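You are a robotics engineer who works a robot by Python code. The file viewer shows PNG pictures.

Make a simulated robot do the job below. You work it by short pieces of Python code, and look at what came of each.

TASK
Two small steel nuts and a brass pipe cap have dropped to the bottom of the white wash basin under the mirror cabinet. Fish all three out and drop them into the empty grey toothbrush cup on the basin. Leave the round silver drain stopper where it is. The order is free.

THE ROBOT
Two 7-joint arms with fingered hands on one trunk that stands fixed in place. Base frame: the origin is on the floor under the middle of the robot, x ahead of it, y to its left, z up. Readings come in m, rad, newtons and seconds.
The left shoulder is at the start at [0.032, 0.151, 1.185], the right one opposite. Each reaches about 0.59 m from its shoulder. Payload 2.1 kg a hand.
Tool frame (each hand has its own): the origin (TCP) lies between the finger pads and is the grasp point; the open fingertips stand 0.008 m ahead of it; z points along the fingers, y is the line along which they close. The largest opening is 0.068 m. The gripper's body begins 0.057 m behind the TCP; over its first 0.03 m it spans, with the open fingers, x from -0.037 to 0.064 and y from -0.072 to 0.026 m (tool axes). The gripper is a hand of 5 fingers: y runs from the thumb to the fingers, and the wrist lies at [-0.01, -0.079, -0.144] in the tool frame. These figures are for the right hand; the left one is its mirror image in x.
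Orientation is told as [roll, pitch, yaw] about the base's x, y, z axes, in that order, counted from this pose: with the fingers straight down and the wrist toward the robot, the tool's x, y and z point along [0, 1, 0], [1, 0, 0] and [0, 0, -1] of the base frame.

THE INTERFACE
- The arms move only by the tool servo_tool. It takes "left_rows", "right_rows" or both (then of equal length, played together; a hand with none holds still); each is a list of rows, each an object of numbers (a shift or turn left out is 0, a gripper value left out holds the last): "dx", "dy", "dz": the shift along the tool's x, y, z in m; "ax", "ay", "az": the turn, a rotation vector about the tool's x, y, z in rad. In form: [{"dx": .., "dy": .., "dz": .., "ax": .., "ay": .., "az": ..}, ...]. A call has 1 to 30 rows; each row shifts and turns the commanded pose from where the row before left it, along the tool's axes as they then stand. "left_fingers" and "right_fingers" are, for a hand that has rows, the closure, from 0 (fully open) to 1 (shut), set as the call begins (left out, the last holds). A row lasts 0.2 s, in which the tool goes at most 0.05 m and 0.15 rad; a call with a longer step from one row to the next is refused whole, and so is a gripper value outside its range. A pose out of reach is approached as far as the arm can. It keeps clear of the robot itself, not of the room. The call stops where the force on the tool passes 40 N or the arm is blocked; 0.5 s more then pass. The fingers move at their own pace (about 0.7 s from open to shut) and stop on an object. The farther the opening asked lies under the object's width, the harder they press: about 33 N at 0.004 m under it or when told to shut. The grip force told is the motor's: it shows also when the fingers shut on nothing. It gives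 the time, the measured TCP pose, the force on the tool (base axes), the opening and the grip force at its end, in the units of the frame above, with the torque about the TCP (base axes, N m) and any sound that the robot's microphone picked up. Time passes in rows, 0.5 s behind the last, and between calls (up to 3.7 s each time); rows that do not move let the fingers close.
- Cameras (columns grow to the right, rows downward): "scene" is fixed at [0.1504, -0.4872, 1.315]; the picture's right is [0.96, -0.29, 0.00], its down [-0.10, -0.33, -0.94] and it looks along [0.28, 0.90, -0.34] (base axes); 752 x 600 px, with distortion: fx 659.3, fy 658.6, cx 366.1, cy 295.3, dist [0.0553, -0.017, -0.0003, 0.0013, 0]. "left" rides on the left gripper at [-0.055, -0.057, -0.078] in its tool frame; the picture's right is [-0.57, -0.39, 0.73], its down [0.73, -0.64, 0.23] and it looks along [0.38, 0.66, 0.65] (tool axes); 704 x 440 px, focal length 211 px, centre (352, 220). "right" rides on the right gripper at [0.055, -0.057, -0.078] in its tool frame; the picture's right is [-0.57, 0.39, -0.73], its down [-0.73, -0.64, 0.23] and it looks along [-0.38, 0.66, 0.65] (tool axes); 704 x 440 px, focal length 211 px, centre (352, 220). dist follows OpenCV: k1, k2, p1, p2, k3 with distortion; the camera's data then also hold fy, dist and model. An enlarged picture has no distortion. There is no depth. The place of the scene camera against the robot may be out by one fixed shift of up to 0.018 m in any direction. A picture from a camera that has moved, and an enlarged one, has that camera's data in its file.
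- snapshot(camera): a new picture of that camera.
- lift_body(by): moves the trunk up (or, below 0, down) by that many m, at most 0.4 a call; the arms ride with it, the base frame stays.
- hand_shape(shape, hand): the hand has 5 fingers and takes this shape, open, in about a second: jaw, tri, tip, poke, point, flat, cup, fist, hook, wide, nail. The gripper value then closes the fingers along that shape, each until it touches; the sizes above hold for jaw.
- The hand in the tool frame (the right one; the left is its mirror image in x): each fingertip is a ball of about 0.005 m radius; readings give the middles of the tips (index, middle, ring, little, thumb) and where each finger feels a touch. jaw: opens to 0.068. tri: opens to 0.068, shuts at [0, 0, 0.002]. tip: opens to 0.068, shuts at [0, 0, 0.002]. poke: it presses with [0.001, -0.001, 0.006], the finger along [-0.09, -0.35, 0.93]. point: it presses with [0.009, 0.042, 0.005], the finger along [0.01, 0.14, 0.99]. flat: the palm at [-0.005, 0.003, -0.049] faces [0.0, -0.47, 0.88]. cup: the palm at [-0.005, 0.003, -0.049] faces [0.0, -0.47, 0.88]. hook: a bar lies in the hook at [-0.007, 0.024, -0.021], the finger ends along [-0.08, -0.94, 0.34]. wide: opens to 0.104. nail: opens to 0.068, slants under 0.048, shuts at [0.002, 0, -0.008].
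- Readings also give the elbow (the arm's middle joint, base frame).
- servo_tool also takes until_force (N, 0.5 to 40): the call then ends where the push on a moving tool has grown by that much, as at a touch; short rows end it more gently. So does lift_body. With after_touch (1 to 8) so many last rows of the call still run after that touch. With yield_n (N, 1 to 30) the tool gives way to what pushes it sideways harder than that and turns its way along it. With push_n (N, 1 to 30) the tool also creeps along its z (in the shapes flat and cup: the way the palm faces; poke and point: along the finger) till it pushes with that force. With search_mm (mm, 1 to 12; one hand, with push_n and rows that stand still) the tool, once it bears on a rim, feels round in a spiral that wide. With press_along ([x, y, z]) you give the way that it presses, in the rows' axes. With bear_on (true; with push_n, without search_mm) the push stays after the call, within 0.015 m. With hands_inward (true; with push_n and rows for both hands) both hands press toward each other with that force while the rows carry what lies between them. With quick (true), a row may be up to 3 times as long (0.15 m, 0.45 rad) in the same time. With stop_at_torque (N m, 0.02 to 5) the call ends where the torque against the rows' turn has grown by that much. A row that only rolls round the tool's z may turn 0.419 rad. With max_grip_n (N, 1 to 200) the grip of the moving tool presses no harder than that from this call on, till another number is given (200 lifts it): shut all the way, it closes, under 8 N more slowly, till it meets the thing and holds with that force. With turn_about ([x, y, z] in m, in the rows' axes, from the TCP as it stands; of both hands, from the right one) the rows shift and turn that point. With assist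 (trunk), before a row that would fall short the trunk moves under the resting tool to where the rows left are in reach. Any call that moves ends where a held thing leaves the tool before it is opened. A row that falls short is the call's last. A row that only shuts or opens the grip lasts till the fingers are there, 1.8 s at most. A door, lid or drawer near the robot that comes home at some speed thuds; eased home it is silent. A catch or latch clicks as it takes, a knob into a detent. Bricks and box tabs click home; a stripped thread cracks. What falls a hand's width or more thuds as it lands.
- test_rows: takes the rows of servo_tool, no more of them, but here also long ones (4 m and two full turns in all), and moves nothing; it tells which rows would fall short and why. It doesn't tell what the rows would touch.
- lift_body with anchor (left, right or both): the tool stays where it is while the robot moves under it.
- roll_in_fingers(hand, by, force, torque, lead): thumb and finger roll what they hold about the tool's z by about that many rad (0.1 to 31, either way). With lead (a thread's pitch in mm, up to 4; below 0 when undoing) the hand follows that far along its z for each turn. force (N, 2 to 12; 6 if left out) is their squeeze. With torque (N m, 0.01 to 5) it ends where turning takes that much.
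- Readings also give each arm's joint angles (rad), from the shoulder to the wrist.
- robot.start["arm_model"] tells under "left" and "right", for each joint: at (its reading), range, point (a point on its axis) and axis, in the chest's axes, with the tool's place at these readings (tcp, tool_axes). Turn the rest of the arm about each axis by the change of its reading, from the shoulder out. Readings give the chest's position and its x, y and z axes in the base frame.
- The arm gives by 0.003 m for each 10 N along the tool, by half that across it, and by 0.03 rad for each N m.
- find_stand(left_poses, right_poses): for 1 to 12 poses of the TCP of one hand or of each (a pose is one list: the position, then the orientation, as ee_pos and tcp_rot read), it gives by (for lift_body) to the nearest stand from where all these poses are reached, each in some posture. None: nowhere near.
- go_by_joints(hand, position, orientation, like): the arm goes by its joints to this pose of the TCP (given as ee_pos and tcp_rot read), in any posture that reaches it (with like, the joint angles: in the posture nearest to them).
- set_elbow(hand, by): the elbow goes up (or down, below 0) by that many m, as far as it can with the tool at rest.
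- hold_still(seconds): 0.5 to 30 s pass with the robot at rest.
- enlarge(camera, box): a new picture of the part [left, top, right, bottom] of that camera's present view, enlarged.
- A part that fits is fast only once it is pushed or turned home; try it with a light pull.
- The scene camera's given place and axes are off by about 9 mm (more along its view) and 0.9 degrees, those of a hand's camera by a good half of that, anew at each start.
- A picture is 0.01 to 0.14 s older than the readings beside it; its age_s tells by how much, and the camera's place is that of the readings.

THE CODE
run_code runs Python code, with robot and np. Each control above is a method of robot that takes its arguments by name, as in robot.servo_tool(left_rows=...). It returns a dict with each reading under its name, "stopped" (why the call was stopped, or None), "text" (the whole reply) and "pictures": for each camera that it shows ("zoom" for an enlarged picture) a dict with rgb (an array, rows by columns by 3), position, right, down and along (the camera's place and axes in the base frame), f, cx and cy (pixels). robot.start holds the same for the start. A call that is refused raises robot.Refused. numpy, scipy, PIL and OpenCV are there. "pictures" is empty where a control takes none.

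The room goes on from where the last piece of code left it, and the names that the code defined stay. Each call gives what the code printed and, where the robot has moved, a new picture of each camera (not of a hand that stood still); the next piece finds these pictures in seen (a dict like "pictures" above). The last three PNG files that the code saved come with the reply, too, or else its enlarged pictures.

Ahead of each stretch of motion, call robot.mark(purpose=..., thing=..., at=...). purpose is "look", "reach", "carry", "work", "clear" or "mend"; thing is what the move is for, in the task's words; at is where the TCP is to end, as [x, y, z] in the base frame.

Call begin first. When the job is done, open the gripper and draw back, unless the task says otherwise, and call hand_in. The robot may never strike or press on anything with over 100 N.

Request:
begin()

```text
The code runs in /workdir/runs/start0.
time_s: 0.0
left_ee_pos: [0.2873, 0.3096, 1.188]
left_tcp_rot: [0.001, 0.003, 0.0]
left_ft_force: [0.2, 1.0, 0.0]
left_ft_torque: [0.03, 0.03, 0.03]
left_opening: 0.0678
left_finger_force: 0.3
left_shape: jaw
left_fingertips: [[-0.0041, 0.037, 0.0023], [0.0067, 0.0395, 0.003], [0.0182, 0.039, 0.0002], [0.0284, 0.0372, -0.012], [-0.0002, -0.0397, 0.0012]]
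left_joint angles: [0.258, 1.616, 0.461, 1.925, 1.616, -1.574, 0.374]
left_elbow: [0.0498, 0.3683, 1.2107]
right_ee_pos: [0.3416, -0.0341, 1.2316]
right_tcp_rot: [0.0, -0.001, 0.0]
right_ft_force: [-0.1, 0.1, -0.5]
right_ft_torque: [-0.03, 0.0, 0.01]
right_opening: 0.0675
right_finger_force: 0.1
right_shape: jaw
right_fingertips: [[0.0039, 0.0375, 0.0019], [-0.0067, 0.0383, 0.0028], [-0.0184, 0.039, -0.0001], [-0.0277, 0.0374, -0.0124], [0.0001, -0.0391, 0.0011]]
right_joint angles: [2.283, 0.471, -1.525, 1.709, -1.553, 1.618, -1.904]
right_elbow: [0.1935, -0.2293, 1.3116]
trunk travel left (down, up): [-0.425, 0.479]
chest position: [0.0144, 0.0018, 1.1864]
chest axes: [[0.9984, -0.0003, -0.0558], [0.0002, 1.0, -0.0007], [0.0558, 0.0007, 0.9984]]
at 0 s; pictures: scene, right, left
```

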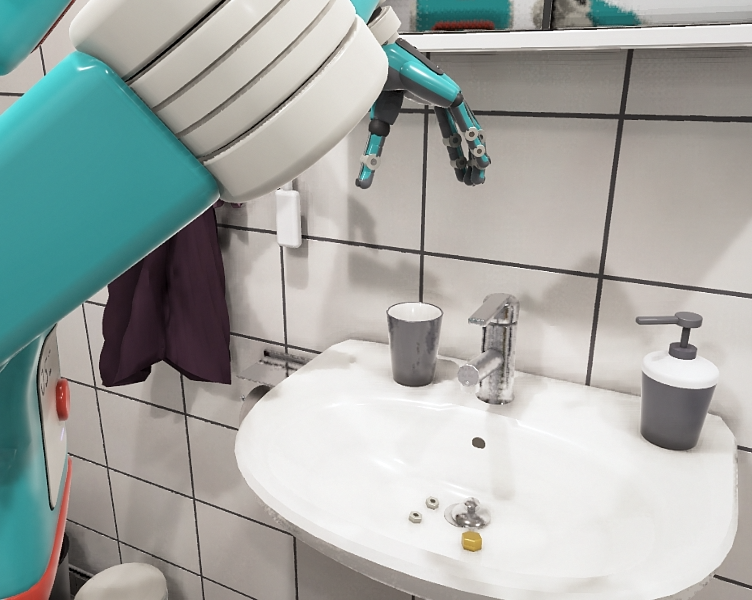

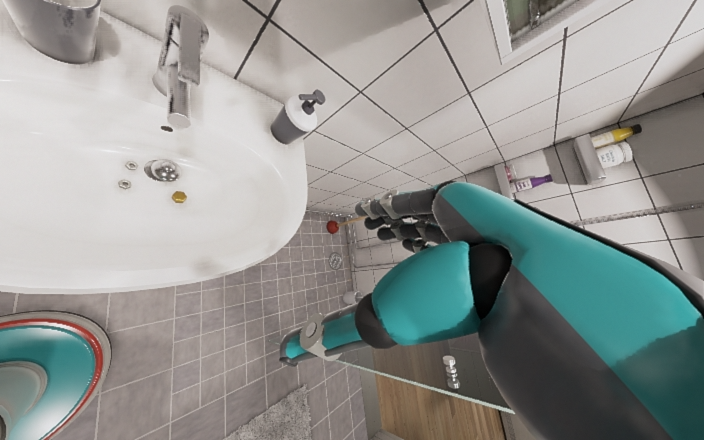

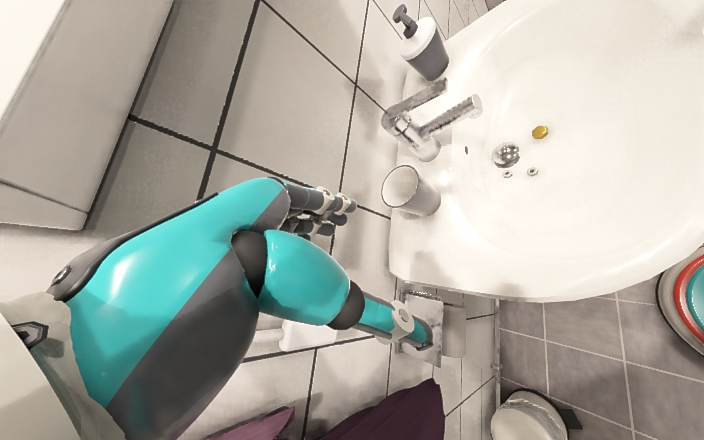

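```python
import json
s=robot.start
for k,v in s.items():
    if k not in('pictures','text'): print(k,v)
for c,p in s['pictures'].items():
    print(c,{k:v for k,v in p.items() if k!='rgb'})
z1=robot.enlarge(camera='scene',box=[390,470,515,570])
z2=robot.enlarge(camera='right',box=[100,140,210,215])
z3=robot.enlarge(camera='left',box=[470,110,580,190])
for z in (z1,z2,z3):
    p=z['pictures']['zoom']; print({k:v for k,v in p.items() if k!='rgb'},p['rgb'].shape)
```

```text
stopped None
time_s 0.0
left_ee_pos [0.2873, 0.3096, 1.188]
left_tcp_rot [0.001, 0.003, 0.0]
left_ft_force [0.2, 1.0, 0.0]
left_ft_torque [0.03, 0.03, 0.03]
left_opening 0.0678
left_finger_force 0.3
left_shape jaw
left_fingertips [[-0.0041, 0.037, 0.0023], [0.0067, 0.0395, 0.003], [0.0182, 0.039, 0.0002], [0.0284, 0.0372, -0.012], [-0.0002, -0.0397, 0.0012]]
left_joint angles [0.258, 1.616, 0.461, 1.925, 1.616, -1.574, 0.374]
left_elbow [0.0498, 0.3683, 1.2107]
right_ee_pos [0.3416, -0.0341, 1.2316]
right_tcp_rot [0.0, -0.001, 0.0]
right_ft_force [-0.1, 0.1, -0.5]
right_ft_torque [-0.03, 0.0, 0.01]
right_opening 0.0675
right_finger_force 0.1
right_shape jaw
right_fingertips [[0.0039, 0.0375, 0.0019], [-0.0067, 0.0383, 0.0028], [-0.0184, 0.039, -0.0001], [-0.0277, 0.0374, -0.0124], [0.0001, -0.0391, 0.0011]]
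right_joint angles [2.283, 0.471, -1.525, 1.709, -1.553, 1.618, -1.904]
right_elbow [0.1935, -0.2293, 1.3116]
trunk travel left (down, up) [-0.425, 0.479]
chest position [0.0144, 0.0018, 1.1864]
chest axes [[0.9984, -0.0003, -0.0558], [0.0002, 1.0, -0.0007], [0.0558, 0.0007, 0.9984]]
arm_model {'left': {'at': [0.25796, 1.6167, 0.46147, 1.92527, 1.61617, -1.57341, 0.37437], 'range': [[-1.15192, 2.96706], [-0.40143, 2.56563], [-2.56563, 2.56563], [0.03491, 2.51327], [-2.86234, 2.86234], [-2.00713, 2.00713], [-3.00197, 3.00197]], 'point': [[0.0181, 0.0908, -0.001], [0.0181, 0.15, -0.0009], [0.0174, 0.2154, 0.002], [0.0346, 0.3676, 0.0256], [0.0867, 0.3675, 0.0714], [0.1838, 0.3173, 0.1541], [0.2193, 0.3173, 0.1121]], 'axis': [[0.0, -1.0, -0.0007], [0.9665, -0.0001, 0.2567], [0.0118, -0.9989, -0.0451], [0.6599, 0.0416, -0.7502], [-0.7086, 0.3664, -0.603], [-0.2794, -0.9305, -0.2369], [-0.646, -0.0004, 0.7634]], 'slides': [False, False, False, False, False, False, False], 'tcp': [0.271, 0.3075, 0.0149], 'tool_axes': [[0.0003, 1.0, 0.0008], [0.9984, -0.0004, 0.0565], [0.0565, 0.0008, -0.9984]]}, 'right': {'at': [2.28307, 0.47176, -1.52612, 1.70798, -1.55369, 1.61792, -1.90398], 'range': [[-1.15192, 2.96706], [-0.40143, 2.56563], [-2.56563, 2.56563], [0.03491, 2.51327], [-2.86234, 2.86234], [-2.00713, 2.00713], [-3.00197, 3.00197]], 'point': [[0.0181, -0.0926, -0.0011], [0.0181, -0.1517, -0.0012], [0.0623, -0.1815, 0.037], [0.1732, -0.2285, 0.1345], [0.2053, -0.176, 0.1664], [0.2353, -0.0466, 0.2005], [0.2708, -0.0465, 0.1585]], 'axis': [[0.0, -1.0, -0.0007], [0.6547, 0.0006, -0.7559], [0.6734, -0.4548, 0.5829], [-0.6694, -0.0403, 0.7418], [0.2188, 0.9435, 0.2487], [-0.7213, 0.328, -0.61], [0.6461, 0.0015, -0.7632]], 'slides': [False, False, False, False, False, False, False],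 'tcp': [0.3225, -0.0364, 0.0614], 'tool_axes': [[-0.0002, 1.0, 0.0018], [0.9984, 0.0001, 0.0567], [0.0567, 0.0018, -0.9984]]}}
scene {'position': array([ 0.1504, -0.4872,  1.315 ]), 'right': array([ 0.9561, -0.293 ,  0.    ]), 'down': array([-0.1008, -0.329 , -0.9389]), 'along': array([ 0.2751,  0.8977, -0.3441]), 'f': 659.3, 'cx': 366.1, 'cy': 295.3, 'fy': 658.6, 'dist': array([ 0.0553, -0.017 , -0.0003,  0.0013,  0.    ]), 'model': 'radial', 'age_s': 0.041}
right {'position': array([0.2847, 0.0203, 1.3094]), 'right': array([ 0.3872, -0.5655,  0.7282]), 'down': array([-0.6412, -0.7327, -0.2281]), 'along': array([ 0.6625, -0.3786, -0.6463]), 'f': 211.0, 'cx': 352.0, 'cy': 220.0, 'age_s': 0.028}
left {'position': array([0.2312, 0.255 , 1.2651]), 'right': array([-0.3871, -0.5665, -0.7275]), 'down': array([-0.6413,  0.7324, -0.229 ]), 'along': array([ 0.6625,  0.3779, -0.6468]), 'f': 211.0, 'cx': 352.0, 'cy': 220.0, 'age_s': 0.035}
{'position': array([ 0.1504, -0.4872,  1.315 ]), 'right': array([ 0.9561, -0.293 ,  0.    ]), 'down': array([-0.1008, -0.329 , -0.9389]), 'along': array([ 0.2751,  0.8977, -0.3441]), 'f': 3990.4, 'cx': -142.5, 'cy': -1051.2, 'age_s': 0.041} (599, 752, 3)
{'position': array([0.2847, 0.0203, 1.3094]), 'right': array([ 0.3872, -0.5655,  0.7282]), 'down': array([-0.6412, -0.7327, -0.2281]), 'along': array([ 0.6625, -0.3786, -0.6463]), 'f': 1238.1, 'cx': 1507.7, 'cy': 469.3, 'age_s': 0.028} (440, 704, 3)
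{'position': array([0.2312, 0.255 , 1.2651]), 'right': array([-0.3871, -0.5665, -0.7275]), 'down': array([-0.6413,  0.7324, -0.229 ]), 'along': array([ 0.6625,  0.3779, -0.6468]), 'f': 1160.7, 'cx': -599.5, 'cy': 605.0, 'age_s': 0.035} (440, 704, 3)
at 0 s; pictures: 002_zoom.png, 003_zoom.png, 004_zoom.png
```

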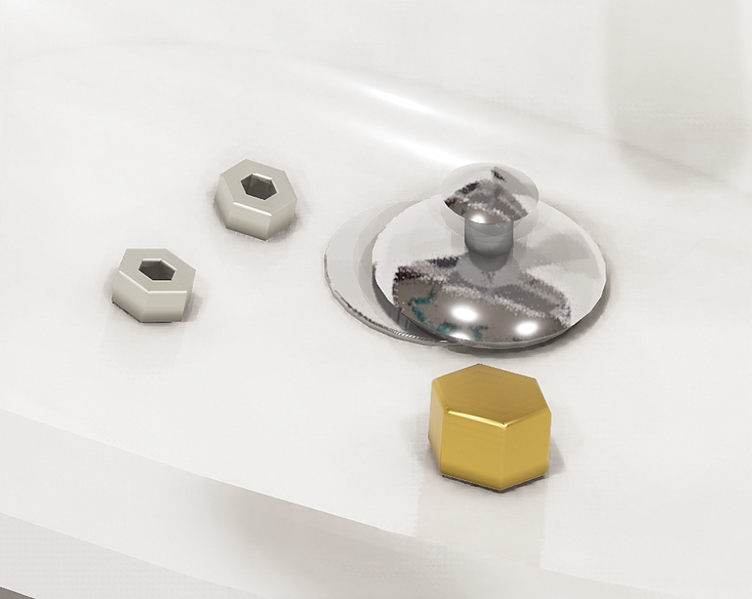

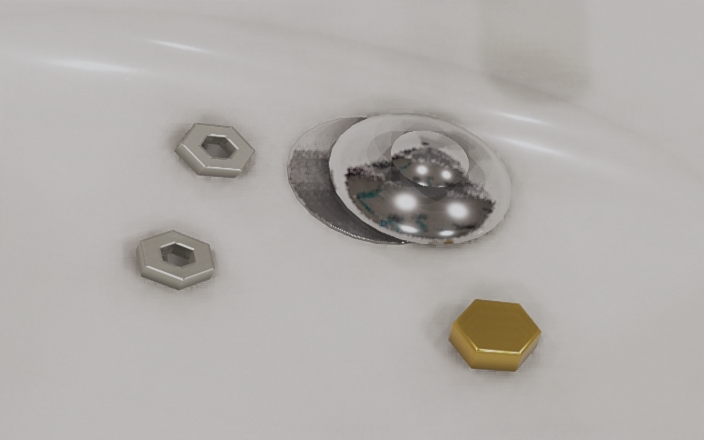

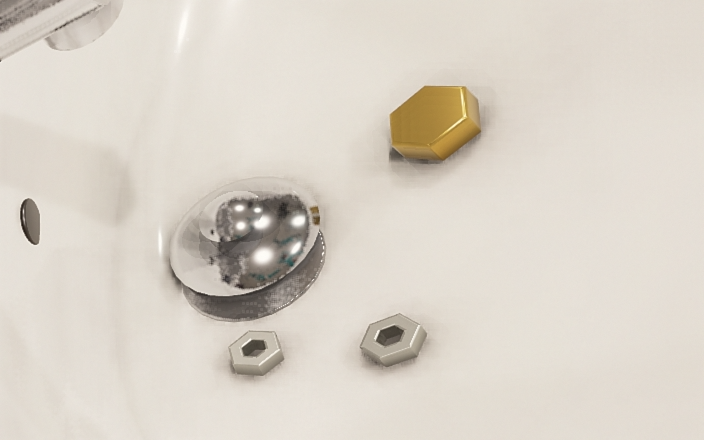

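```python
import cv2
from PIL import Image
def ray(p,u,v):
    if 'dist' in p and p.get('dist') is not None:
        K=np.array([[p['f'],0,p['cx']],[0,p['fy'],p['cy']],[0,0,1]])
        x,y=cv2.undistortPoints(np.array([[[u,v]]],float),K,np.array(p['dist']))[0,0]
    else:
        x=(u-p['cx'])/p['f'];y=(v-p['cy'])/p['f']
    d=np.array(p['along'])+x*np.array(p['right'])+y*np.array(p['down'])
    return np.array(p['position']),d/np.linalg.norm(d)
def tri(rs):
    A=np.zeros((3,3));b=np.zeros(3)
    for o,d in rs:
        M=np.eye(3)-np.outer(d,d);A+=M;b+=M@o
    X=np.linalg.solve(A,b)
    return X,[round(float(np.linalg.norm((np.eye(3)-np.outer(d,d))@(X-o))),4) for o,d in rs]
def atz(p,u,v,z):
    o,d=ray(p,u,v);return o+d*(z-o[2])/d[2]
def proj(p,X):
    r=np.array(X)-p['position'];z=r@p['along']
    return np.array([p['cx']+p['f']*(r@p['right'])/z,p['cy']+p['f']*(r@p['down'])/z])
np.set_printoptions(precision=4,suppress=True,linewidth=160)
Z=[z['pictures']['zoom'] for z in (z1,z2,z3)]
obs={'A':[(257,186),(219,146),(254,349)],'B':[(156,269),(178,254),(390,334)],'cap':[(491,390),(496,324),(430,117)],'knob':[(490,190),(430,157),(232,215)]}
for k,o in obs.items():
    rs=[ray(p,*uv) for p,uv in zip(Z,o)]
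    print(k,tri(rs),'RL',tri(rs[1:]),'SL',tri([rs[0],rs[2]]),'SR',tri(rs[:2]))
y1=robot.enlarge(camera='scene',box=[360,270,560,430])
y2=robot.enlarge(camera='right',box=[0,0,240,150])
y3=robot.enlarge(camera='left',box=[330,60,570,240])
Y=[z['pictures']['zoom'] for z in (y1,y2,y3)]
```

```text
A (array([0.4504, 0.1733, 0.7743]), [0.0099, 0.0073, 0.0072]) RL (array([0.4462, 0.1725, 0.7984]), [0.0007, 0.0007]) SL (array([0.4482, 0.169 , 0.774 ]), [0.0076, 0.0076]) SR (array([0.4544, 0.1859, 0.7573]), [0.0055, 0.0055])
B (array([0.4182, 0.1498, 0.778 ]), [0.01, 0.0073, 0.0078]) RL (array([0.415 , 0.15  , 0.8033]), [0.0003, 0.0003]) SL (array([0.4163, 0.1453, 0.7777]), [0.008, 0.008]) SR (array([0.421 , 0.1619, 0.7608]), [0.0052, 0.0052])
cap (array([0.4625, 0.0872, 0.7856]), [0.0084, 0.007, 0.0064]) RL (array([0.4574, 0.0899, 0.8082]), [0.0011, 0.0011]) SL (array([0.4602, 0.083 , 0.7857]), [0.0063, 0.0063]) SR (array([0.4665, 0.0963, 0.7711]), [0.0048, 0.0048])
knob (array([0.488 , 0.1407, 0.7887]), [0.0092, 0.0073, 0.0067]) RL (array([0.4819, 0.1414, 0.8119]), [0.001, 0.001]) SL (array([0.4857, 0.1364, 0.7884]), [0.0069, 0.0069]) SR (array([0.4932, 0.1521, 0.7727]), [0.0052, 0.0052])
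at 0 s; pictures: 005_zoom.png, 006_zoom.png, 007_zoom.png
```

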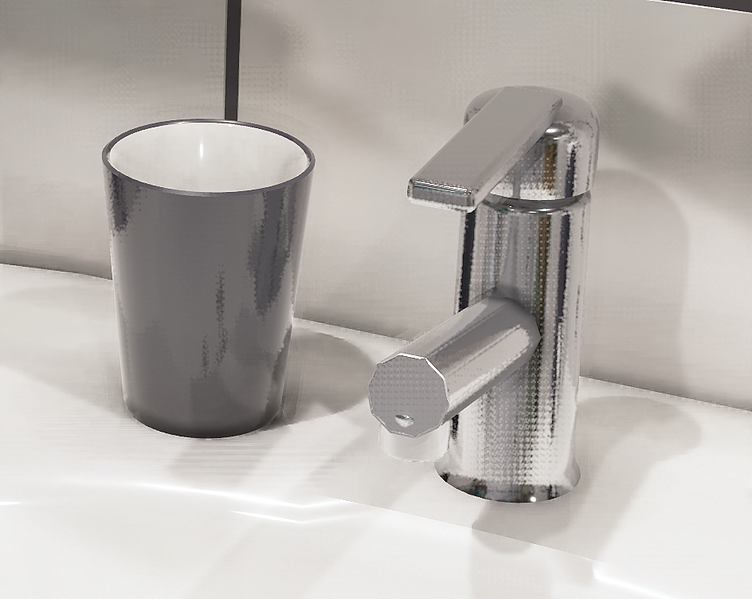

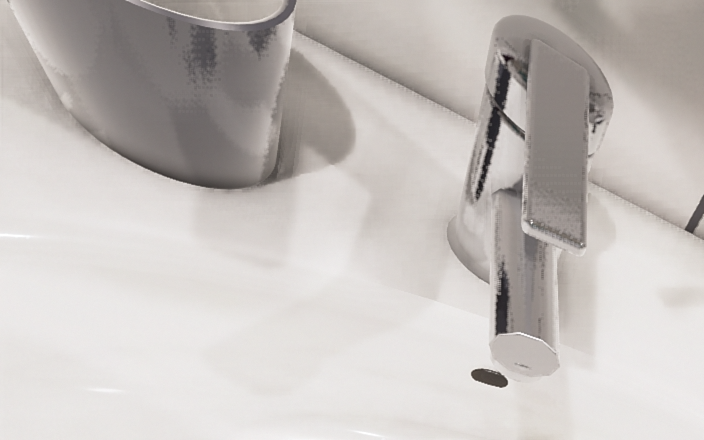

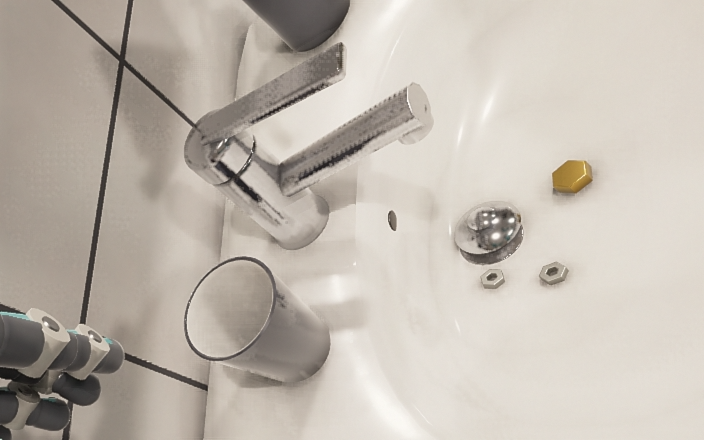

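```python
S0=robot.start['pictures']
for c in ('scene','right','left'):
    im=Image.fromarray(S0[c]['rgb']).resize((S0[c]['rgb'].shape[1]*2,S0[c]['rgb'].shape[0]*2),Image.LANCZOS); im.save(f'{c}_x2.png')
obs2={'spout':[(408,395),(524,355),(419,104)],'leverL':[(408,181),(524,221),(345,73)],'leverR':[(474,191),(586,246),(340,43)]}
for k,o in obs2.items():
    rs=[ray(p,*uv) for p,uv in zip(Y,o)]
    print(k,tri(rs),'RL',tri(rs[1:]))
print('cup',tri([ray(Y[0],208,157),ray(Y[2],230,308)]))
print('overflow',tri([ray(Y[1],489,378),ray(Y[2],392,220)]))
```

```text
spout (array([0.4745, 0.1444, 0.9659]), [0.0086, 0.0063, 0.0051]) RL (array([0.471 , 0.1446, 0.9782]), [0.0014, 0.0014])
leverL (array([0.4794, 0.1654, 1.0291]), [0.0075, 0.0072, 0.0034]) RL (array([0.4767, 0.1652, 1.0377]), [0.0032, 0.0032])
leverR (array([0.4961, 0.1523, 1.0291]), [0.0078, 0.0063, 0.0035]) RL (array([0.4936, 0.1523, 1.0372]), [0.0023, 0.0023])
cup (array([0.4671, 0.3016, 0.985 ]), [0.0066, 0.0066])
overflow (array([0.5095, 0.1834, 0.8626]), [0.0007, 0.0007])
at 0 s; pictures: scene_x2.png, right_x2.png, left_x2.png
```

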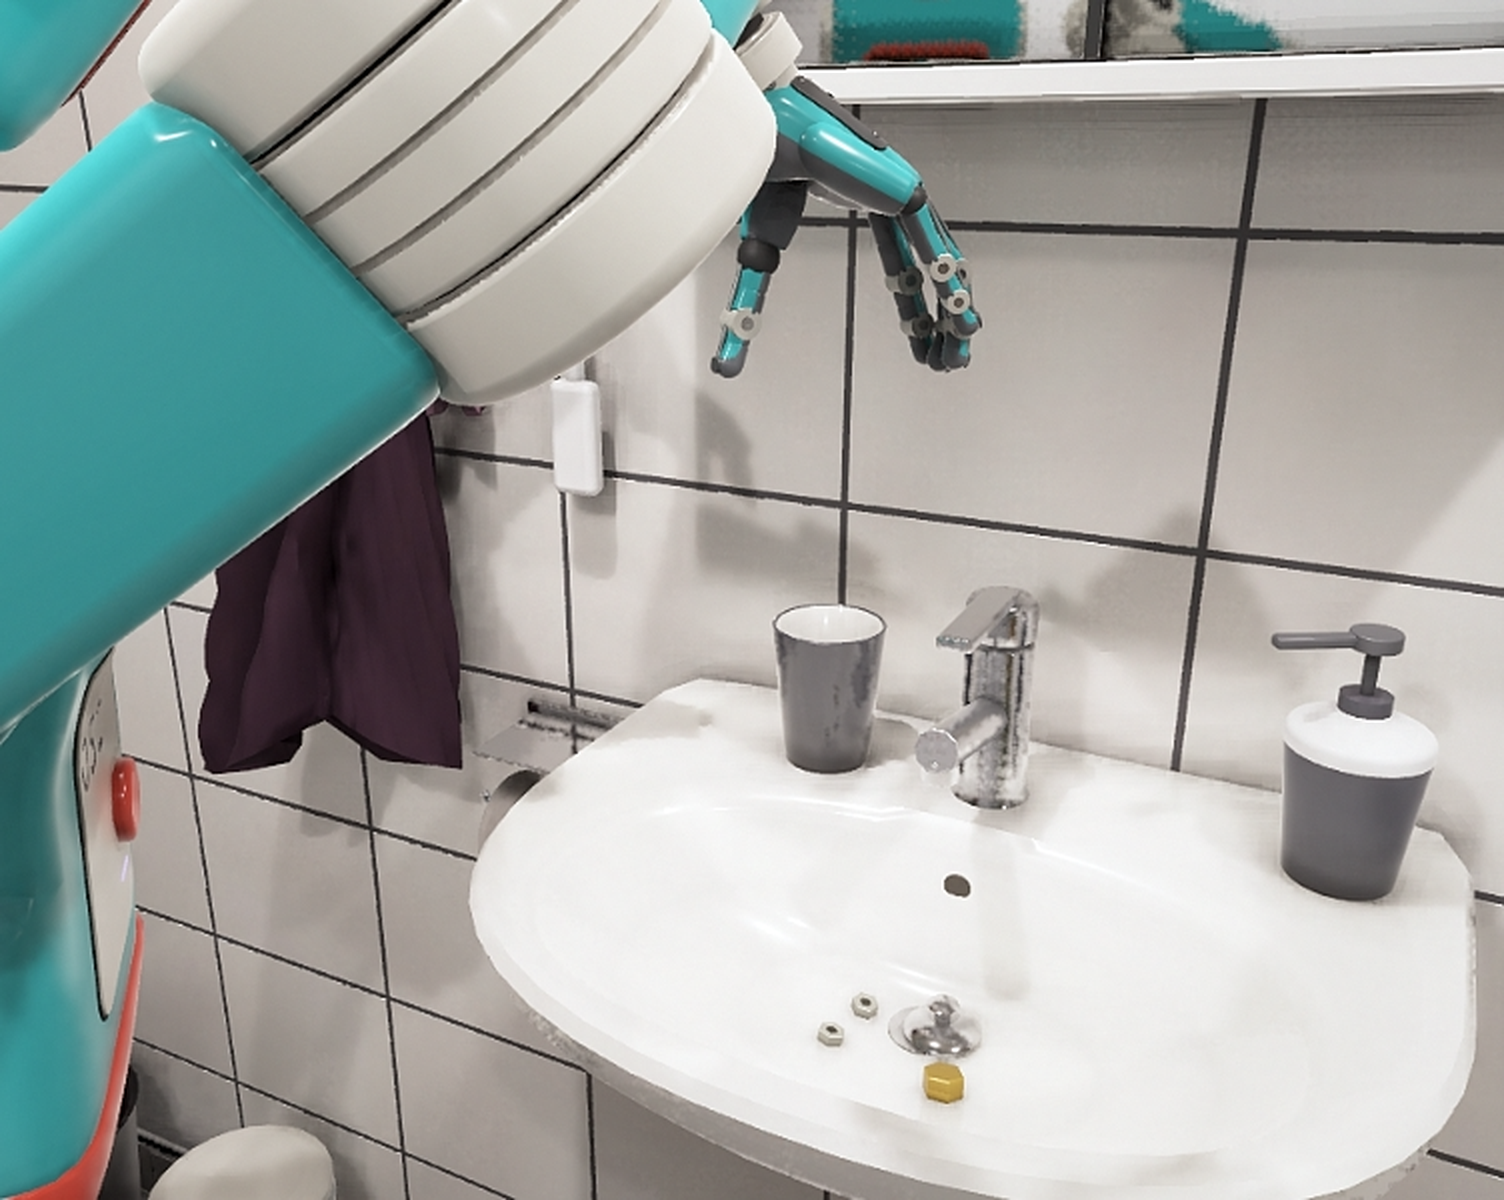

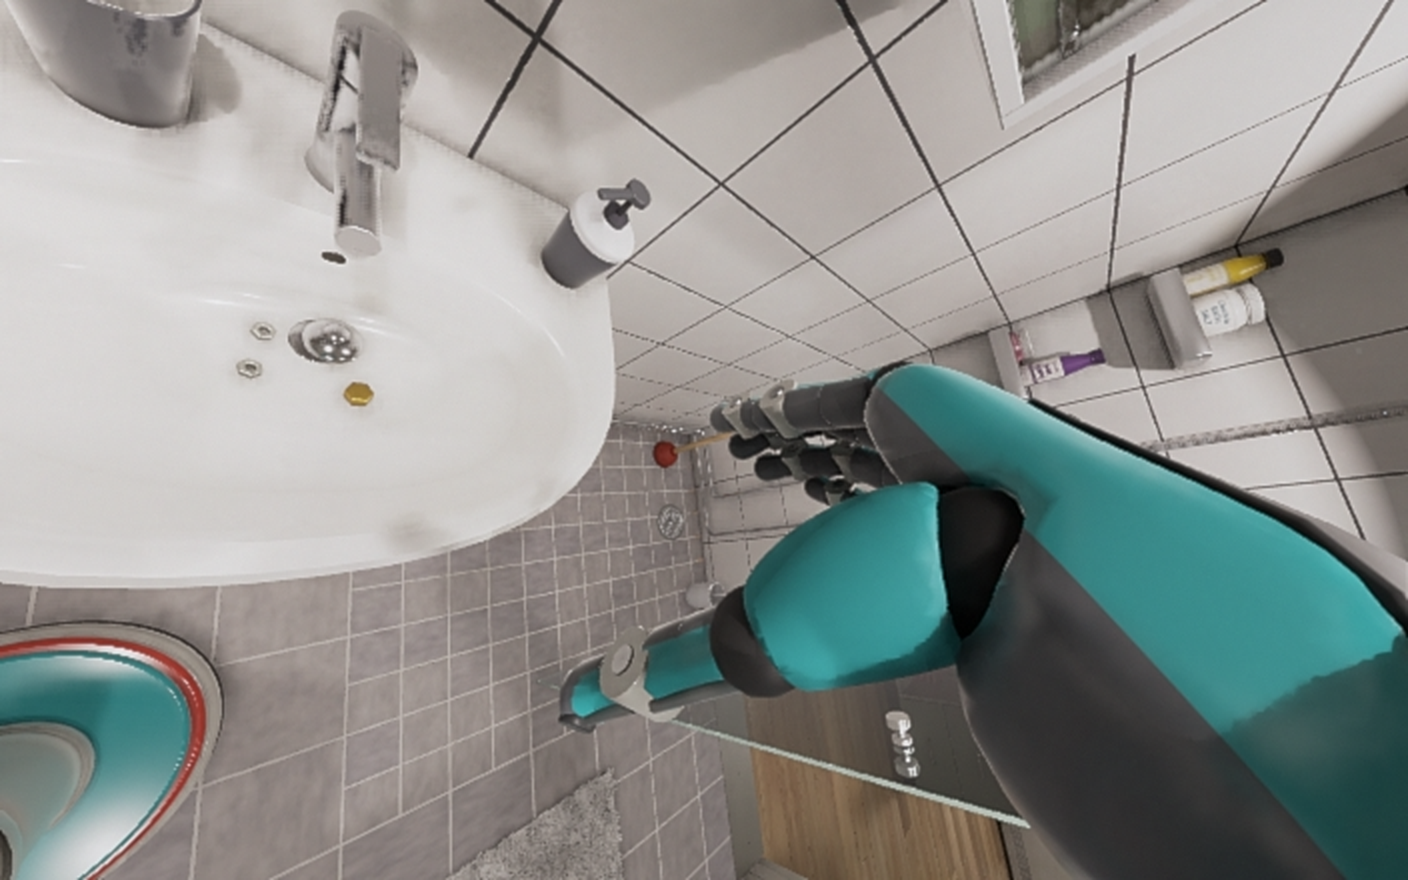

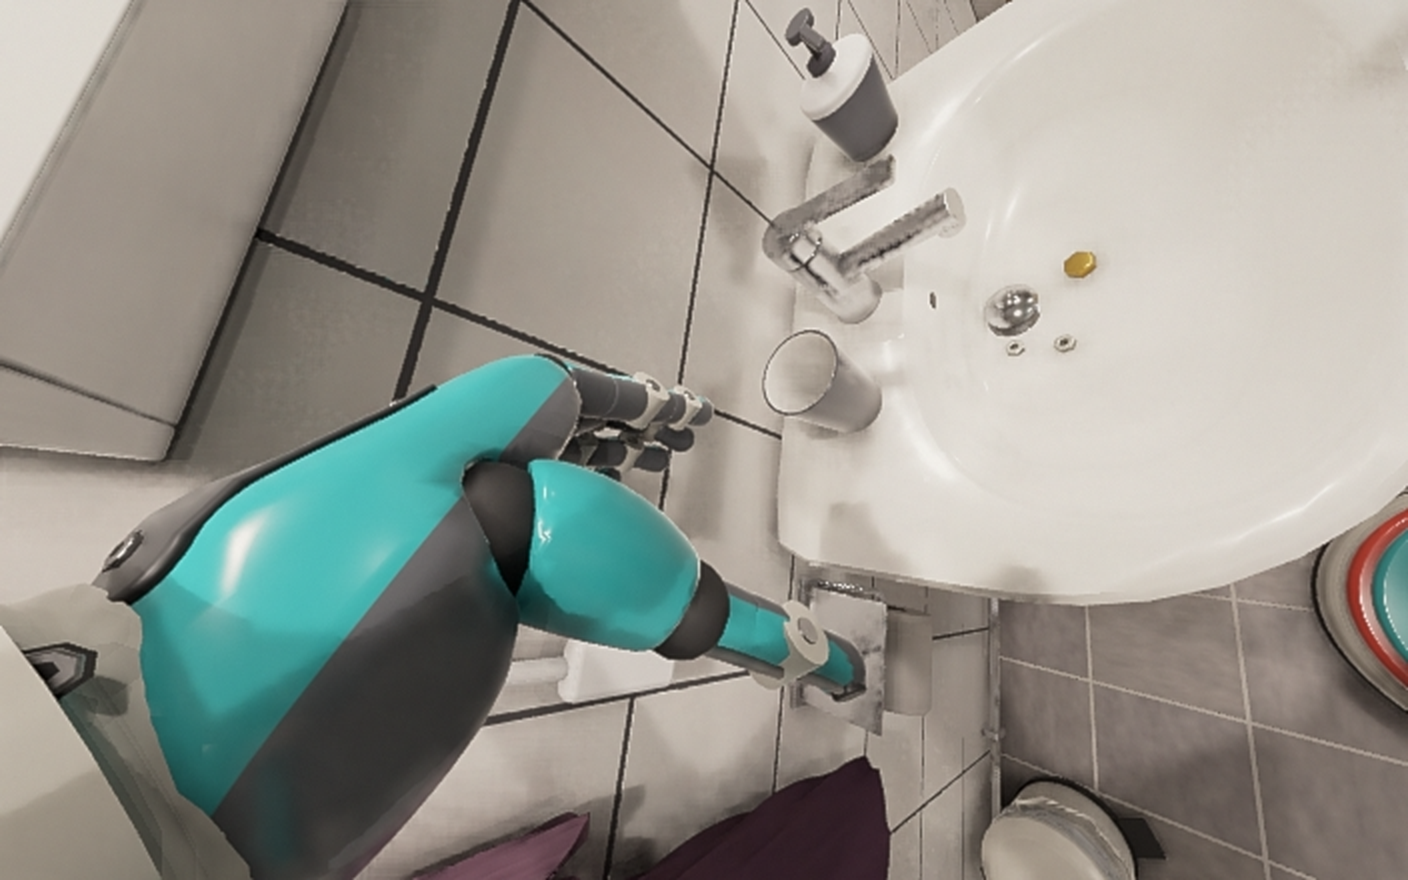

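```python
from scipy.spatial.transform import Rotation as Rot
from scipy.optimize import least_squares
R0=np.array([[0,1,0],[1,0,0],[0,0,-1.]]).T
def Rtool(rpy): return Rot.from_euler('xyz',rpy).as_matrix()@R0
def rpy_of(R): return Rot.from_matrix(R@R0.T).as_euler('xyz')
def camR(p): 
    M=np.array([p['right'],p['down'],p['along']]).T
    u,_,vt=np.linalg.svd(M); return u@vt
def norm_uv(p,u,v):
    o,d=ray(p,u,v); c=camR(p).T@d; return c[:2]/c[2]
OBS=[] # (cam, pic, name, u, v, sigma_rad)
def add(cam,p,name,u,v,sig_px):
    OBS.append(dict(cam=cam,o=np.array(p['position']),R=camR(p),name=name,xy=norm_uv(p,u,v),sig=np.hypot(sig_px/p['f'],0.0007)))
cams=['scene','right','left']
for k,o in obs.items():
    for c,p,uv in zip(cams,Z,o): add(c,p,k,*uv,2 if k!='knob' else 6)
for k,o in obs2.items():
    for c,p,uv in zip(cams,Y,o): add(c,p,k,*uv,3)
add('scene',Y[0],'cup',208,157,3);add('left',Y[2],'cup',230,308,3)
add('right',Y[1],'ovf',489,378,1.5);add('left',Y[2],'ovf',392,220,1.5);add('scene',S0['scene'],'ovf',478.3,442.5,0.6)
tiles={'scene':{(0,0):(1202,553),(0,1):(1245,234),(1,0):(844,506),(1,1):(852,221),(2,-1):(572,692),(3,-2):(372,828),(3,-3):(388,998),(4,-2):(192,775),(4,-3):(215,935),(3,-4):(403,1152),(4,-4):(236,1080)},
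'right':{(0,0):(538,39),(-1,0):(721,184),(-1,1):(873,60),(-2,0):(813,257),(-2,1):(937,186),(-3,0):(871,304),(-3,1):(976,254)},
'left':{(0,0):(712,168),(1,1):(428,299),(2,1):(341,775)}}
del tiles['left'][(2,1)]
for c in tiles:
    for ij,uv in tiles[c].items(): add(c,S0[c],('T',)+ij,uv[0]/2-.25,uv[1]/2-.25,0.8)
FIX={}
Rr=Rtool(s['right_tcp_rot']);Rl=Rtool(s['left_tcp_rot'])
FIX['rthumb']=np.array(s['right_ee_pos'])+Rr@np.array(s['right_fingertips'][4])
FIX['lthumb']=np.array(s['left_ee_pos'])+Rl@np.array(s['left_fingertips'][4])
for n,c in(('rthumb','scene'),('rthumb','right'),('lthumb','left')): print(n,c,proj(S0[c],FIX[n])*2)
for i in range(4):
    print(i,proj(S0['scene'],np.array(s['right_ee_pos'])+Rr@np.array(s['right_fingertips'][i]))*2,proj(S0['right'],np.array(s['right_ee_pos'])+Rr@np.array(s['right_fingertips'][i]))*2,proj(S0['left'],np.array(s['left_ee_pos'])+Rl@np.array(s['left_fingertips'][i]))*2)
add('scene',S0['scene'],'rthumb',726/2,366/2,1.5)
def solve(verbose=True,init={}):
    names=sorted({o['name'] for o in OBS if isinstance(o['name'],str) and o['name'] not in FIX})
    X0=[]
    for n in names:
        rs=[(o['o'],(o['R']@np.r_[o['xy'],1])/np.linalg.norm(np.r_[o['xy'],1])) for o in OBS if o['name']==n]
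        X0.append(tri(rs)[0])
    x0=np.r_[np.zeros(18),[0.68,0.15,1.0,0.75,0.3,0.2],np.ravel(X0)]
    def pt(x,n):
        if isinstance(n,tuple):
            w=x[18:24]; t=np.array([-np.sin(w[3]),np.cos(w[3]),0])
            return w[:3]+t*w[4]*n[1]+np.array([0,0,w[5]*n[2]])
        if n in FIX: return FIX[n]
        i=names.index(n); return x[24+3*i:27+3*i]
    def res(x):
        r=[]
        for o in OBS:
            c=x[6*cams.index(o['cam']):][:6]
            Rc=o['R']@Rot.from_rotvec(c[3:]).as_matrix(); oc=o['o']+o['R']@c[:3]
            q=Rc.T@(pt(x,o['name'])-oc)
            r+=list((q[:2]/q[2]-o['xy'])/o['sig'])
        for i,c in enumerate(cams):
            k=1 if c=='scene' else .55
            r+=list(x[6*i:6*i+3]/(np.array([.005,.005,.008])*k*(1.6 if c=='scene' else 1)))+list(x[6*i+3:6*i+6]/(0.010*k))
        return np.array(r)
    sol=least_squares(res,x0,loss='soft_l1',f_scale=2)
    x=sol.x; cov=np.linalg.inv(sol.jac.T@sol.jac); sd=np.sqrt(np.diag(cov))
    P={n:pt(x,n) for n in names}
    if verbose:
        for i,c in enumerate(cams): print(c,x[6*i:6*i+6],sd[6*i:6*i+6])
        print('wall',x[18:24])
        for i,n in enumerate(names): print(n,P[n],sd[24+3*i:27+3*i])
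        r=res(x)
        print('big:',[(o['cam'],o['name'],np.round(r[2*i:2*i+2],1).tolist()) for i,o in enumerate(OBS) if np.abs(r[2*i:2*i+2]).max()>2],'rms',np.sqrt(np.mean(r**2)))
    return P,{c:x[6*i:6*i+6] for i,c in enumerate(cams)},x[18:24]
P,CAL,WALL=solve()
```

```text
rthumb scene [767.0749 355.8404]
rthumb right [603.3501 674.7538]
lthumb left [805.4556 683.105 ]
0 [954.6177 345.6356] [726.5028 423.0177] [682.2962 425.6226]
1 [969.0115 352.5331] [742.9112 446.4094] [663.2039 445.9908]
2 [985.7623 349.836 ] [768.9573 468.5659] [638.7181 470.1875]
3 [996.1267 319.7568] [813.8214 485.393 ] [592.6293 489.4186]
scene [ 0.0106 -0.0039  0.0177  0.0053  0.007   0.0044] [0.003  0.0024 0.0087 0.004  0.0056 0.0027]
right [ 0.0023  0.0015  0.0074 -0.0005  0.001   0.0016] [0.0023 0.0023 0.002  0.0041 0.0025 0.0039]
left [-0.0035  0.0002  0.0003 -0.0017 -0.0011 -0.004 ] [0.0024 0.0025 0.0024 0.0044 0.0041 0.0037]
wall [0.6988 0.2127 1.0443 0.7878 0.2486 0.1993]
A [0.4566 0.1714 0.7823] [0.0031 0.0029 0.0072]
B [0.4244 0.1482 0.7866] [0.0027 0.0027 0.0071]
cap [0.4677 0.0862 0.7943] [0.0032 0.0027 0.007 ]
cup [0.4797 0.3053 0.9865] [0.004  0.0043 0.0046]
knob [0.4937 0.1393 0.796 ] [0.0038 0.003  0.0073]
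leverL [0.4886 0.1638 1.0299] [0.0034 0.0027 0.0036]
leverR [0.5047 0.1504 1.0299] [0.0036 0.0027 0.0036]
ovf [0.5222 0.1828 0.8478] [0.004  0.003  0.0064]
spout [0.482  0.1425 0.9684] [0.0033 0.0027 0.0044]
big: [] rms 0.5081838299444627
at 0 s; pictures: none, as the robot has not moved
```

```python
def corr(p,cam):
    c=CAL[cam];R=camR(p);q=dict(p);Rc=R@Rot.from_rotvec(c[3:]).as_matrix()
    q['position']=np.array(p['position'])+R@c[:3];q['right'],q['down'],q['along']=Rc.T;return q
def hexfit(p,pts,z):
    X=np.array([atz(p,u,v,z) for u,v in pts]);c=X.mean(0);d=X-c
    a=np.arctan2(d[:,1],d[:,0]);r=np.hypot(d[:,0],d[:,1])
    ang=np.degrees(np.angle(np.sum(np.exp(6j*a)))/6)
    return c,r,'flat normal at %.1f (mod 60)'%((ang+30+30)%60-30)
Zc=[corr(p,c) for p,c in zip(Z,cams)]
print(hexfit(Zc[0],[(480,364),(536,379),(551,413),(505,425),(447,412),(431,378)],P['cap'][2]))
print(hexfit(Zc[2],[(426,86),(463,86),(467,117),(431,147),(394,148),(391,117)],P['cap'][2]))
print('A',hexfit(Zc[0],[(246,159),(286,172),(297,201),(268,213),(228,202),(218,172)],P['A'][2]))
print('A',hexfit(Zc[1],[(199,123),(234,126),(255,149),(241,171),(203,168),(180,145)],P['A'][2]))
print('B',hexfit(Zc[0],[(127,248),(169,249),(195,270),(185,291),(142,289),(115,268)],P['B'][2]))
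print('B',hexfit(Zc[1],[(174,230),(208,243),(213,266),(181,279),(145,265),(141,241)],P['B'][2]))
Sc={c:corr(S0[c],c) for c in cams}
n=np.array([np.cos(WALL[3]),np.sin(WALL[3]),0]);t=np.array([-n[1],n[0],0]);dw=n@WALL[:3]
def onwall(p,u,v,off=0):
    o,d=ray(p,u,v);return o+d*(dw-off-n@o)/(n@d)
print('cab at wall',onwall(Sc['scene'],631,49),onwall(Sc['left'],131,117),onwall(Sc['left'],83,229))
zc=onwall(Sc['left'],131,117)[2]
for uv in((0,125),(0,180),(0,225),(50,3),(67,0)):
    X=atz(Sc['left'],*uv,zc);print(uv,X,dw-n@X)
X=onwall(Sc['scene'],588,385);print('deck',X,onwall(Sc['right'],235,78))
zd=X[2]
for uv in((0,291),(100,291),(200,280),(270,255),(305,210)):
    X=atz(Sc['right'],*uv,zd);print('rim',X,n@X,t@X)
for uv in((450,288),(550,301),(620,290),(700,245)):
    X=atz(Sc['left'],*uv,zd);print('rim',X,n@X,t@X)
Yc=[corr(p,c) for p,c in zip(Y,cams)]
for uv in((102,157),(316,160),(210,120),(210,196)): print('cup',atz(Yc[0],*uv,P['cup'][2]))
for uv in((184,320),(244,256),(276,290),(218,361)): print('cupL',atz(Yc[2],*uv,P['cup'][2]))
for yaw in (-0.5,0,0.5):
  for nm in('A','B','cap'):
    pose=[*P[nm][:2],P[nm][2]-0.005,0,0,yaw]
    print(nm,yaw,robot.find_stand(left_poses=[pose])['text'])
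```

```text
(array([0.4677, 0.0849, 0.7943]), array([0.0088, 0.0102, 0.0117, 0.0084, 0.0103, 0.0119]), 'flat normal at -14.3 (mod 60)')
(array([0.4676, 0.0864, 0.7943]), array([0.012 , 0.0121, 0.0105, 0.0116, 0.0124, 0.0104]), 'flat normal at -8.3 (mod 60)')
A (array([0.4563, 0.1715, 0.7823]), array([0.0093, 0.0081, 0.0093, 0.0089, 0.0084, 0.0092]), 'flat normal at -12.5 (mod 60)')
A (array([0.4564, 0.1711, 0.7823]), array([0.0083, 0.0085, 0.0081, 0.0086, 0.0085, 0.0084]), 'flat normal at -6.1 (mod 60)')
B (array([0.424 , 0.1479, 0.7866]), array([0.0085, 0.0071, 0.008 , 0.0087, 0.0069, 0.0082]), 'flat normal at 15.7 (mod 60)')
B (array([0.4242, 0.1483, 0.7866]), array([0.0076, 0.0078, 0.008 , 0.0079, 0.0079, 0.008 ]), 'flat normal at 24.5 (mod 60)')
cab at wall [0.6987 0.2127 1.3175] [0.5229 0.3877 1.3155] [0.4417 0.4686 1.3178]
(0, 125) [0.3466 0.3288 1.3155] 0.16609017898559975
(0, 180) [0.3446 0.3508 1.3155] 0.1518833926963981
(0, 225) [0.3427 0.3724 1.3155] 0.1379951541173936
(50, 3) [0.375  0.291  1.3155] 0.17290821549612134
(67, 0) [0.3869 0.2895 1.3155] 0.16557594215063803
deck [0.6994 0.212  0.8879] [0.6983 0.2132 0.8904]
rim [0.2472 0.0839 0.8879] 0.23383936773685685 -0.11597748695121587
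rim [0.2859 0.0284 0.8879] 0.22183059031711988 -0.18261354954887982
rim [ 0.358  -0.0456  0.8879] 0.22019521776780054 -0.2859401432093713
rim [ 0.4652 -0.1063  0.8879] 0.2528496975632688 -0.40471028273563625
rim [ 0.6079 -0.0995  0.8879] 0.3582995663931658 -0.5011259704189301
rim [0.3316 0.3829 0.8879] 0.5053053882674047 0.035081829859705725
rim [0.2472 0.2909 0.8879] 0.38058088558961417 0.030000109776019315
rim [0.2236 0.234  0.8879] 0.3235352194703279 0.0065756286341772064
rim [0.223  0.1615 0.8879] 0.27181577133790413 -0.04410404234651749
cup [0.4434 0.3176 0.9865]
cup [0.5163 0.2911 0.9865]
cup [0.495  0.3416 0.9865]
cup [0.467  0.2706 0.9865]
cupL [0.5064 0.3358 0.9865]
cupL [0.4994 0.2731 0.9865]
cupL [0.4577 0.2763 0.9865]
cupL [0.4557 0.3365 0.9865]
A -0.5 by: -0.3
B -0.5 by: -0.2
cap -0.5 by: -0.3
A 0 by: -0.2
B 0 by: -0.2
cap 0 by: -0.3
A 0.5 by: -0.2
B 0.5 by: -0.2
cap 0.5 by: -0.3
at 0 s; pictures: scene
```

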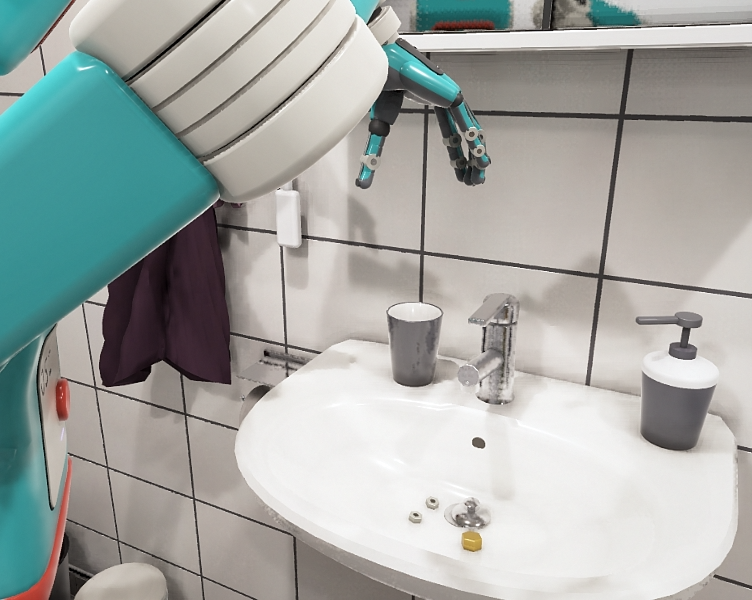

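```python
def hexpose(views,c0,r0):
    def model(x):
        Rm=Rot.from_rotvec([x[3],x[4],0]).as_matrix()
        a=x[5]+np.pi/6+np.arange(6)*np.pi/3
        return x[:3]+(Rm@np.c_[x[6]*np.cos(a),x[6]*np.sin(a),0*a].T).T,Rm[:,2]
    def res(x):
        V,_=model(x);r=[]
        for p,pts in views:
            U=np.array([proj(p,v) for v in V]);pts=np.array(pts,float)
            U=U-U.mean(0);q=pts-pts.mean(0)
            for a in q: r+=list(U[np.argmin(np.linalg.norm(U-a,axis=1))]-a)
        r+=list((x[:3]-c0)*1e4)
        return r
    best=min((least_squares(res,np.r_[c0,0,0,a0,r0]) for a0 in(-.3,0,.3)),key=lambda s:s.cost)
    x=best.x;return dict(normal=model(x)[1],flat=round((np.degrees(x[5])+30)%60-30,1),AF=round(x[6]*3**.5,4),rms=round(np.sqrt(2*best.cost/len(best.fun)),2))
print('cap',hexpose([(Zc[0],[(480,364),(536,379),(551,413),(505,425),(447,412),(431,378)]),(Zc[2],[(426,86),(463,86),(467,117),(431,147),(394,148),(391,117)]),(Zc[1],[(476,299),(521,304),(541,331),(519,352),(477,349),(454,323)])],P['cap'],.012))
print('A',hexpose([(Zc[0],[(246,159),(286,172),(297,201),(268,213),(228,202),(218,172)]),(Zc[1],[(199,123),(234,126),(255,149),(241,171),(203,168),(180,145)])],P['A'],.009))
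print('B',hexpose([(Zc[0],[(127,248),(169,249),(195,270),(185,291),(142,289),(115,268)]),(Zc[1],[(174,230),(208,243),(213,266),(181,279),(145,265),(141,241)])],P['B'],.008))
AM=s['arm_model']
def fk(side,q,cp,cR):
    m=AM[side];R=np.eye(3);T=np.zeros(3);pts=[]
    for i in range(7):
        p=np.array(m['point'][i]);a=np.array(m['axis'][i]);a=a/np.linalg.norm(a)
        pts.append(R@p+T)
        Ri=Rot.from_rotvec(a*(q[i]-m['at'][i])).as_matrix()
        T=T+R@(p-Ri@p);R=R@Ri
    pts.append(R@np.array(m['tcp'])+T)
    return (cR@np.array(pts).T).T+cp,cR@R@np.array(m['tool_axes']).T
cp=np.array(s['chest position']);cR=np.array(s['chest axes']).T
print(fk('left',s['left_joint angles'],cp,cR))
print(fk('right',s['right_joint angles'],cp,cR))
for yaw in(-1.2,-0.7,-0.17,0.35,0.87):
    print(yaw,[robot.find_stand(left_poses=[[*P[nm][:2],P[nm][2]-0.005,0,0,yaw]])['text'].split('\n')[0] for nm in('A','B','cap')],[robot.find_stand(right_poses=[[*P[nm][:2],P[nm][2]-0.005,0,0,yaw]])['text'].split('\n')[0] for nm in('A','B','cap')],robot.find_stand(left_poses=[[*P['cup'][:2],1.0,0,0,yaw]])['text'].split('\n')[0])
```

```text
cap {'normal': array([0.1119, 0.1695, 0.9792]), 'flat': np.float64(-13.9), 'AF': np.float64(0.0201), 'rms': np.float64(1.18)}
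A {'normal': array([ 0.1084, -0.0995,  0.9891]), 'flat': np.float64(-6.4), 'AF': np.float64(0.0147), 'rms': np.float64(1.18)}
B {'normal': array([0.155 , 0.0529, 0.9865]), 'flat': np.float64(22.4), 'AF': np.float64(0.0144), 'rms': np.float64(1.18)}
(array([[0.0324, 0.0926, 1.1843],
       [0.0325, 0.1518, 1.1844],
       [0.0319, 0.2172, 1.1872],
       [0.0505, 0.3694, 1.2096],
       [0.1051, 0.3694, 1.2524],
       [0.2067, 0.3193, 1.3296],
       [0.2397, 0.3192, 1.2857],
       [0.2858, 0.3093, 1.1857]]), array([[ 0.0005,  1.    , -0.0002],
       [ 1.    , -0.0006, -0.0003],
       [-0.0003, -0.0002, -1.    ]]))
(array([[ 0.0324, -0.0908,  1.1844],
       [ 0.0324, -0.1499,  1.1843],
       [ 0.0786, -0.1796,  1.22  ],
       [ 0.1948, -0.2265,  1.3112],
       [ 0.2285, -0.1739,  1.3412],
       [ 0.2601, -0.0444,  1.3735],
       [ 0.2932, -0.0443,  1.3296],
       [ 0.3394, -0.0342,  1.2297]]), array([[-0.002 ,  1.    ,  0.0007],
       [ 1.    ,  0.002 ,  0.0009],
       [ 0.0009,  0.0007, -1.    ]]))
-1.2 ['by: -0.3', 'by: -0.3', 'by: -0.3'] ['by: None', 'by: None', 'by: None'] by: None
-0.7 ['by: -0.3', 'by: -0.2', 'by: -0.3'] ['by: None', 'by: None', 'by: None'] by: None
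-0.17 ['by: -0.2', 'by: -0.2', 'by: -0.3'] ['by: None', 'by: None', 'by: None'] by: None
0.35 ['by: -0.2', 'by: -0.2', 'by: -0.3'] ['by: None', 'by: -0.3', 'by: -0.3'] by: -0.1
0.87 ['by: -0.3', 'by: -0.2', 'by: -0.3'] ['by: None', 'by: -0.3', 'by: -0.3'] by: -0.1
at 0 s; pictures: scene
```

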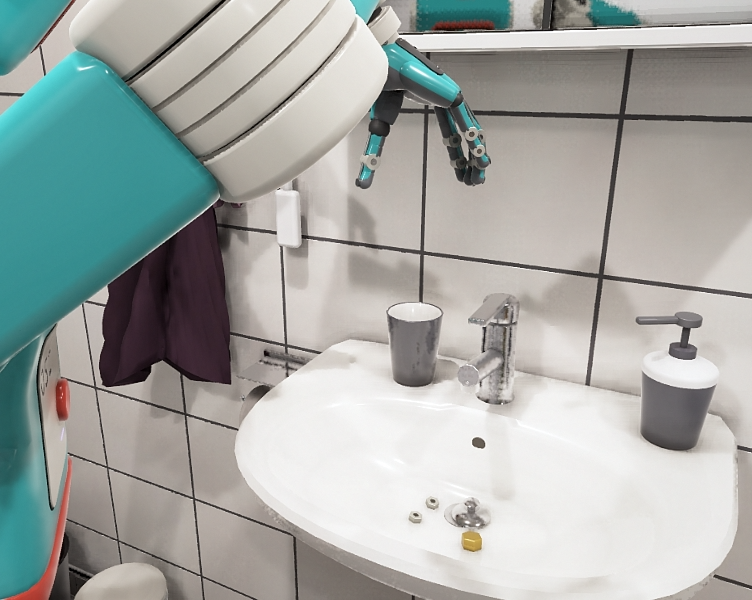

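```python
import time
def Rfrom(normal,yaw):
    z=-np.array(normal,float);z/=np.linalg.norm(z)
    y=np.array([np.cos(yaw),np.sin(yaw),0]);y-=z*(y@z);y/=np.linalg.norm(y)
    return np.c_[np.cross(y,z),y,z]
def pose(p,R): return [*map(float,p),*map(float,rpy_of(R))]
def rows_to(p0,R0_,p1,R1,n=1):
    rv=Rot.from_matrix(R0_.T@R1).as_rotvec()/n;rows=[];R=R0_
    for i in range(n):
        d=R.T@((np.array(p1)-p0)/n);rows.append(dict(dx=float(d[0]),dy=float(d[1]),dz=float(d[2]),ax=float(rv[0]),ay=float(rv[1]),az=float(rv[2])));R=R@Rot.from_rotvec(rv).as_matrix()
    return rows
t0=time.time()
NRM={'cap':[.112,.17,.979],'A':[.108,-.0995,.989],'B':[.155,.053,.9865]}
YAW={'cap':np.radians(-13.9),'A':np.radians(-6.4),'B':np.radians(22.4)}
pl=np.array(s['left_ee_pos'])
for nm in NRM:
    for nn in (NRM[nm],[0,0,1]):
        R=Rfrom(nn,YAW[nm]);p=P[nm]-[0,0,0.004]
        print(nm,nn,robot.find_stand(left_poses=[pose(p,R)])['text'].split('\n')[0],'|',robot.test_rows(left_rows=rows_to(pl,Rl,p,R))['text'])
for tilt in(0.3,0.5,0.7):
    yaw=0.35
    R=Rfrom([-np.sin(tilt)*np.cos(yaw),-np.sin(tilt)*np.sin(yaw),np.cos(tilt)],yaw)
    print(tilt,robot.find_stand(left_poses=[pose([.48,.305,1.0],R),pose(P['cap'],Rfrom([0,0,1],YAW['cap']))])['text'].split('\n')[0])
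qs=np.array(s['left_joint angles']);
for q4 in(0.035,0.2,0.4,0.6):
    q=qs.copy();q[3]=q4;pts,_=fk('left',q,cp,cR);print(q4,np.linalg.norm(pts[5]-pts[1]))
print(time.time()-t0)
```

```text
cap [0.112, 0.17, 0.979] by: -0.3 | left hand would fall short: row 1 (row 1: joint 1, 2 at its end (1 is at the shoulder); short by 0.174 m and 0.122 rad; the last pose is in reach with the trunk moved by -0.15 m; with assist the robot looks for a place from which the rows are in reach)
left fingertips at the last pose, as now bent (base frame): [[0.503, 0.071, 0.786], [0.507, 0.081, 0.783], [0.51, 0.092, 0.784], [0.511, 0.104, 0.794], [0.43, 0.094, 0.791]]
cap [0, 0, 1] by: -0.3 | left hand would fall short: row 1 (row 1: joint 1, 2 at its end (1 is at the shoulder); short by 0.176 m and 0.087 rad; the last pose is in reach with the trunk moved by -0.1 m; with assist the robot looks for a place from which the rows are in reach)
left fingertips at the last pose, as now bent (base frame): [[0.504, 0.072, 0.788], [0.507, 0.082, 0.787], [0.51, 0.093, 0.79], [0.51, 0.103, 0.802], [0.43, 0.094, 0.789]]
A [0.108, -0.0995, 0.989] by: -0.3 | left hand would fall short: row 1 (row 1: joint 1, 2 at its end (1 is at the shoulder); short by 0.157 m and 0.052 rad; the last pose is in reach with the trunk moved by -0.1 m; with assist the robot looks for a place from which the rows are in reach)
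left fingertips at the last pose, as now bent (base frame): [[0.493, 0.162, 0.771], [0.496, 0.173, 0.771], [0.497, 0.184, 0.775], [0.497, 0.193, 0.788], [0.418, 0.174, 0.781]]
A [0, 0, 1] by: -0.2 | left hand would fall short: row 1 (row 1: joint 1, 2 at its end (1 is at the shoulder); short by 0.157 m and 0.035 rad; the last pose is in reach with the trunk moved by -0.1 m; with assist the robot looks for a place from which the rows are in reach)
left fingertips at the last pose, as now bent (base frame): [[0.494, 0.162, 0.776], [0.496, 0.172, 0.775], [0.497, 0.183, 0.778], [0.496, 0.193, 0.79], [0.418, 0.174, 0.776]]
B [0.155, 0.053, 0.9865] by: -0.2 | left hand would fall short: row 1 (row 1: joint 1, 2 at its end (1 is at the shoulder); short by 0.15 m and 0.14 rad; another posture of the arm reaches the last pose; with assist the robot looks for a place from which the rows are in reach)
left fingertips at the last pose, as now bent (base frame): [[0.46, 0.157, 0.774], [0.457, 0.168, 0.773], [0.453, 0.178, 0.776], [0.449, 0.187, 0.788], [0.389, 0.132, 0.787]]
B [0, 0, 1] by: -0.2 | left hand would fall short: row 1 (row 1: joint 1, 2 at its end (1 is at the shoulder); short by 0.151 m and 0.14 rad; another posture of the arm reaches the last pose; with assist the robot looks for a place from which the rows are in reach)
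left fingertips at the last pose, as now bent (base frame): [[0.461, 0.157, 0.78], [0.458, 0.168, 0.779], [0.454, 0.178, 0.782], [0.448, 0.187, 0.794], [0.388, 0.132, 0.781]]
0.3 by: -0.2
0.5 by: -0.2
0.7 by: -0.3
0.035 0.420830334297399
0.2 0.4229711153636771
0.4 0.4217143945654372
0.6 0.4162504730910968
3.7701165676116943
at 0 s; pictures: scene
```

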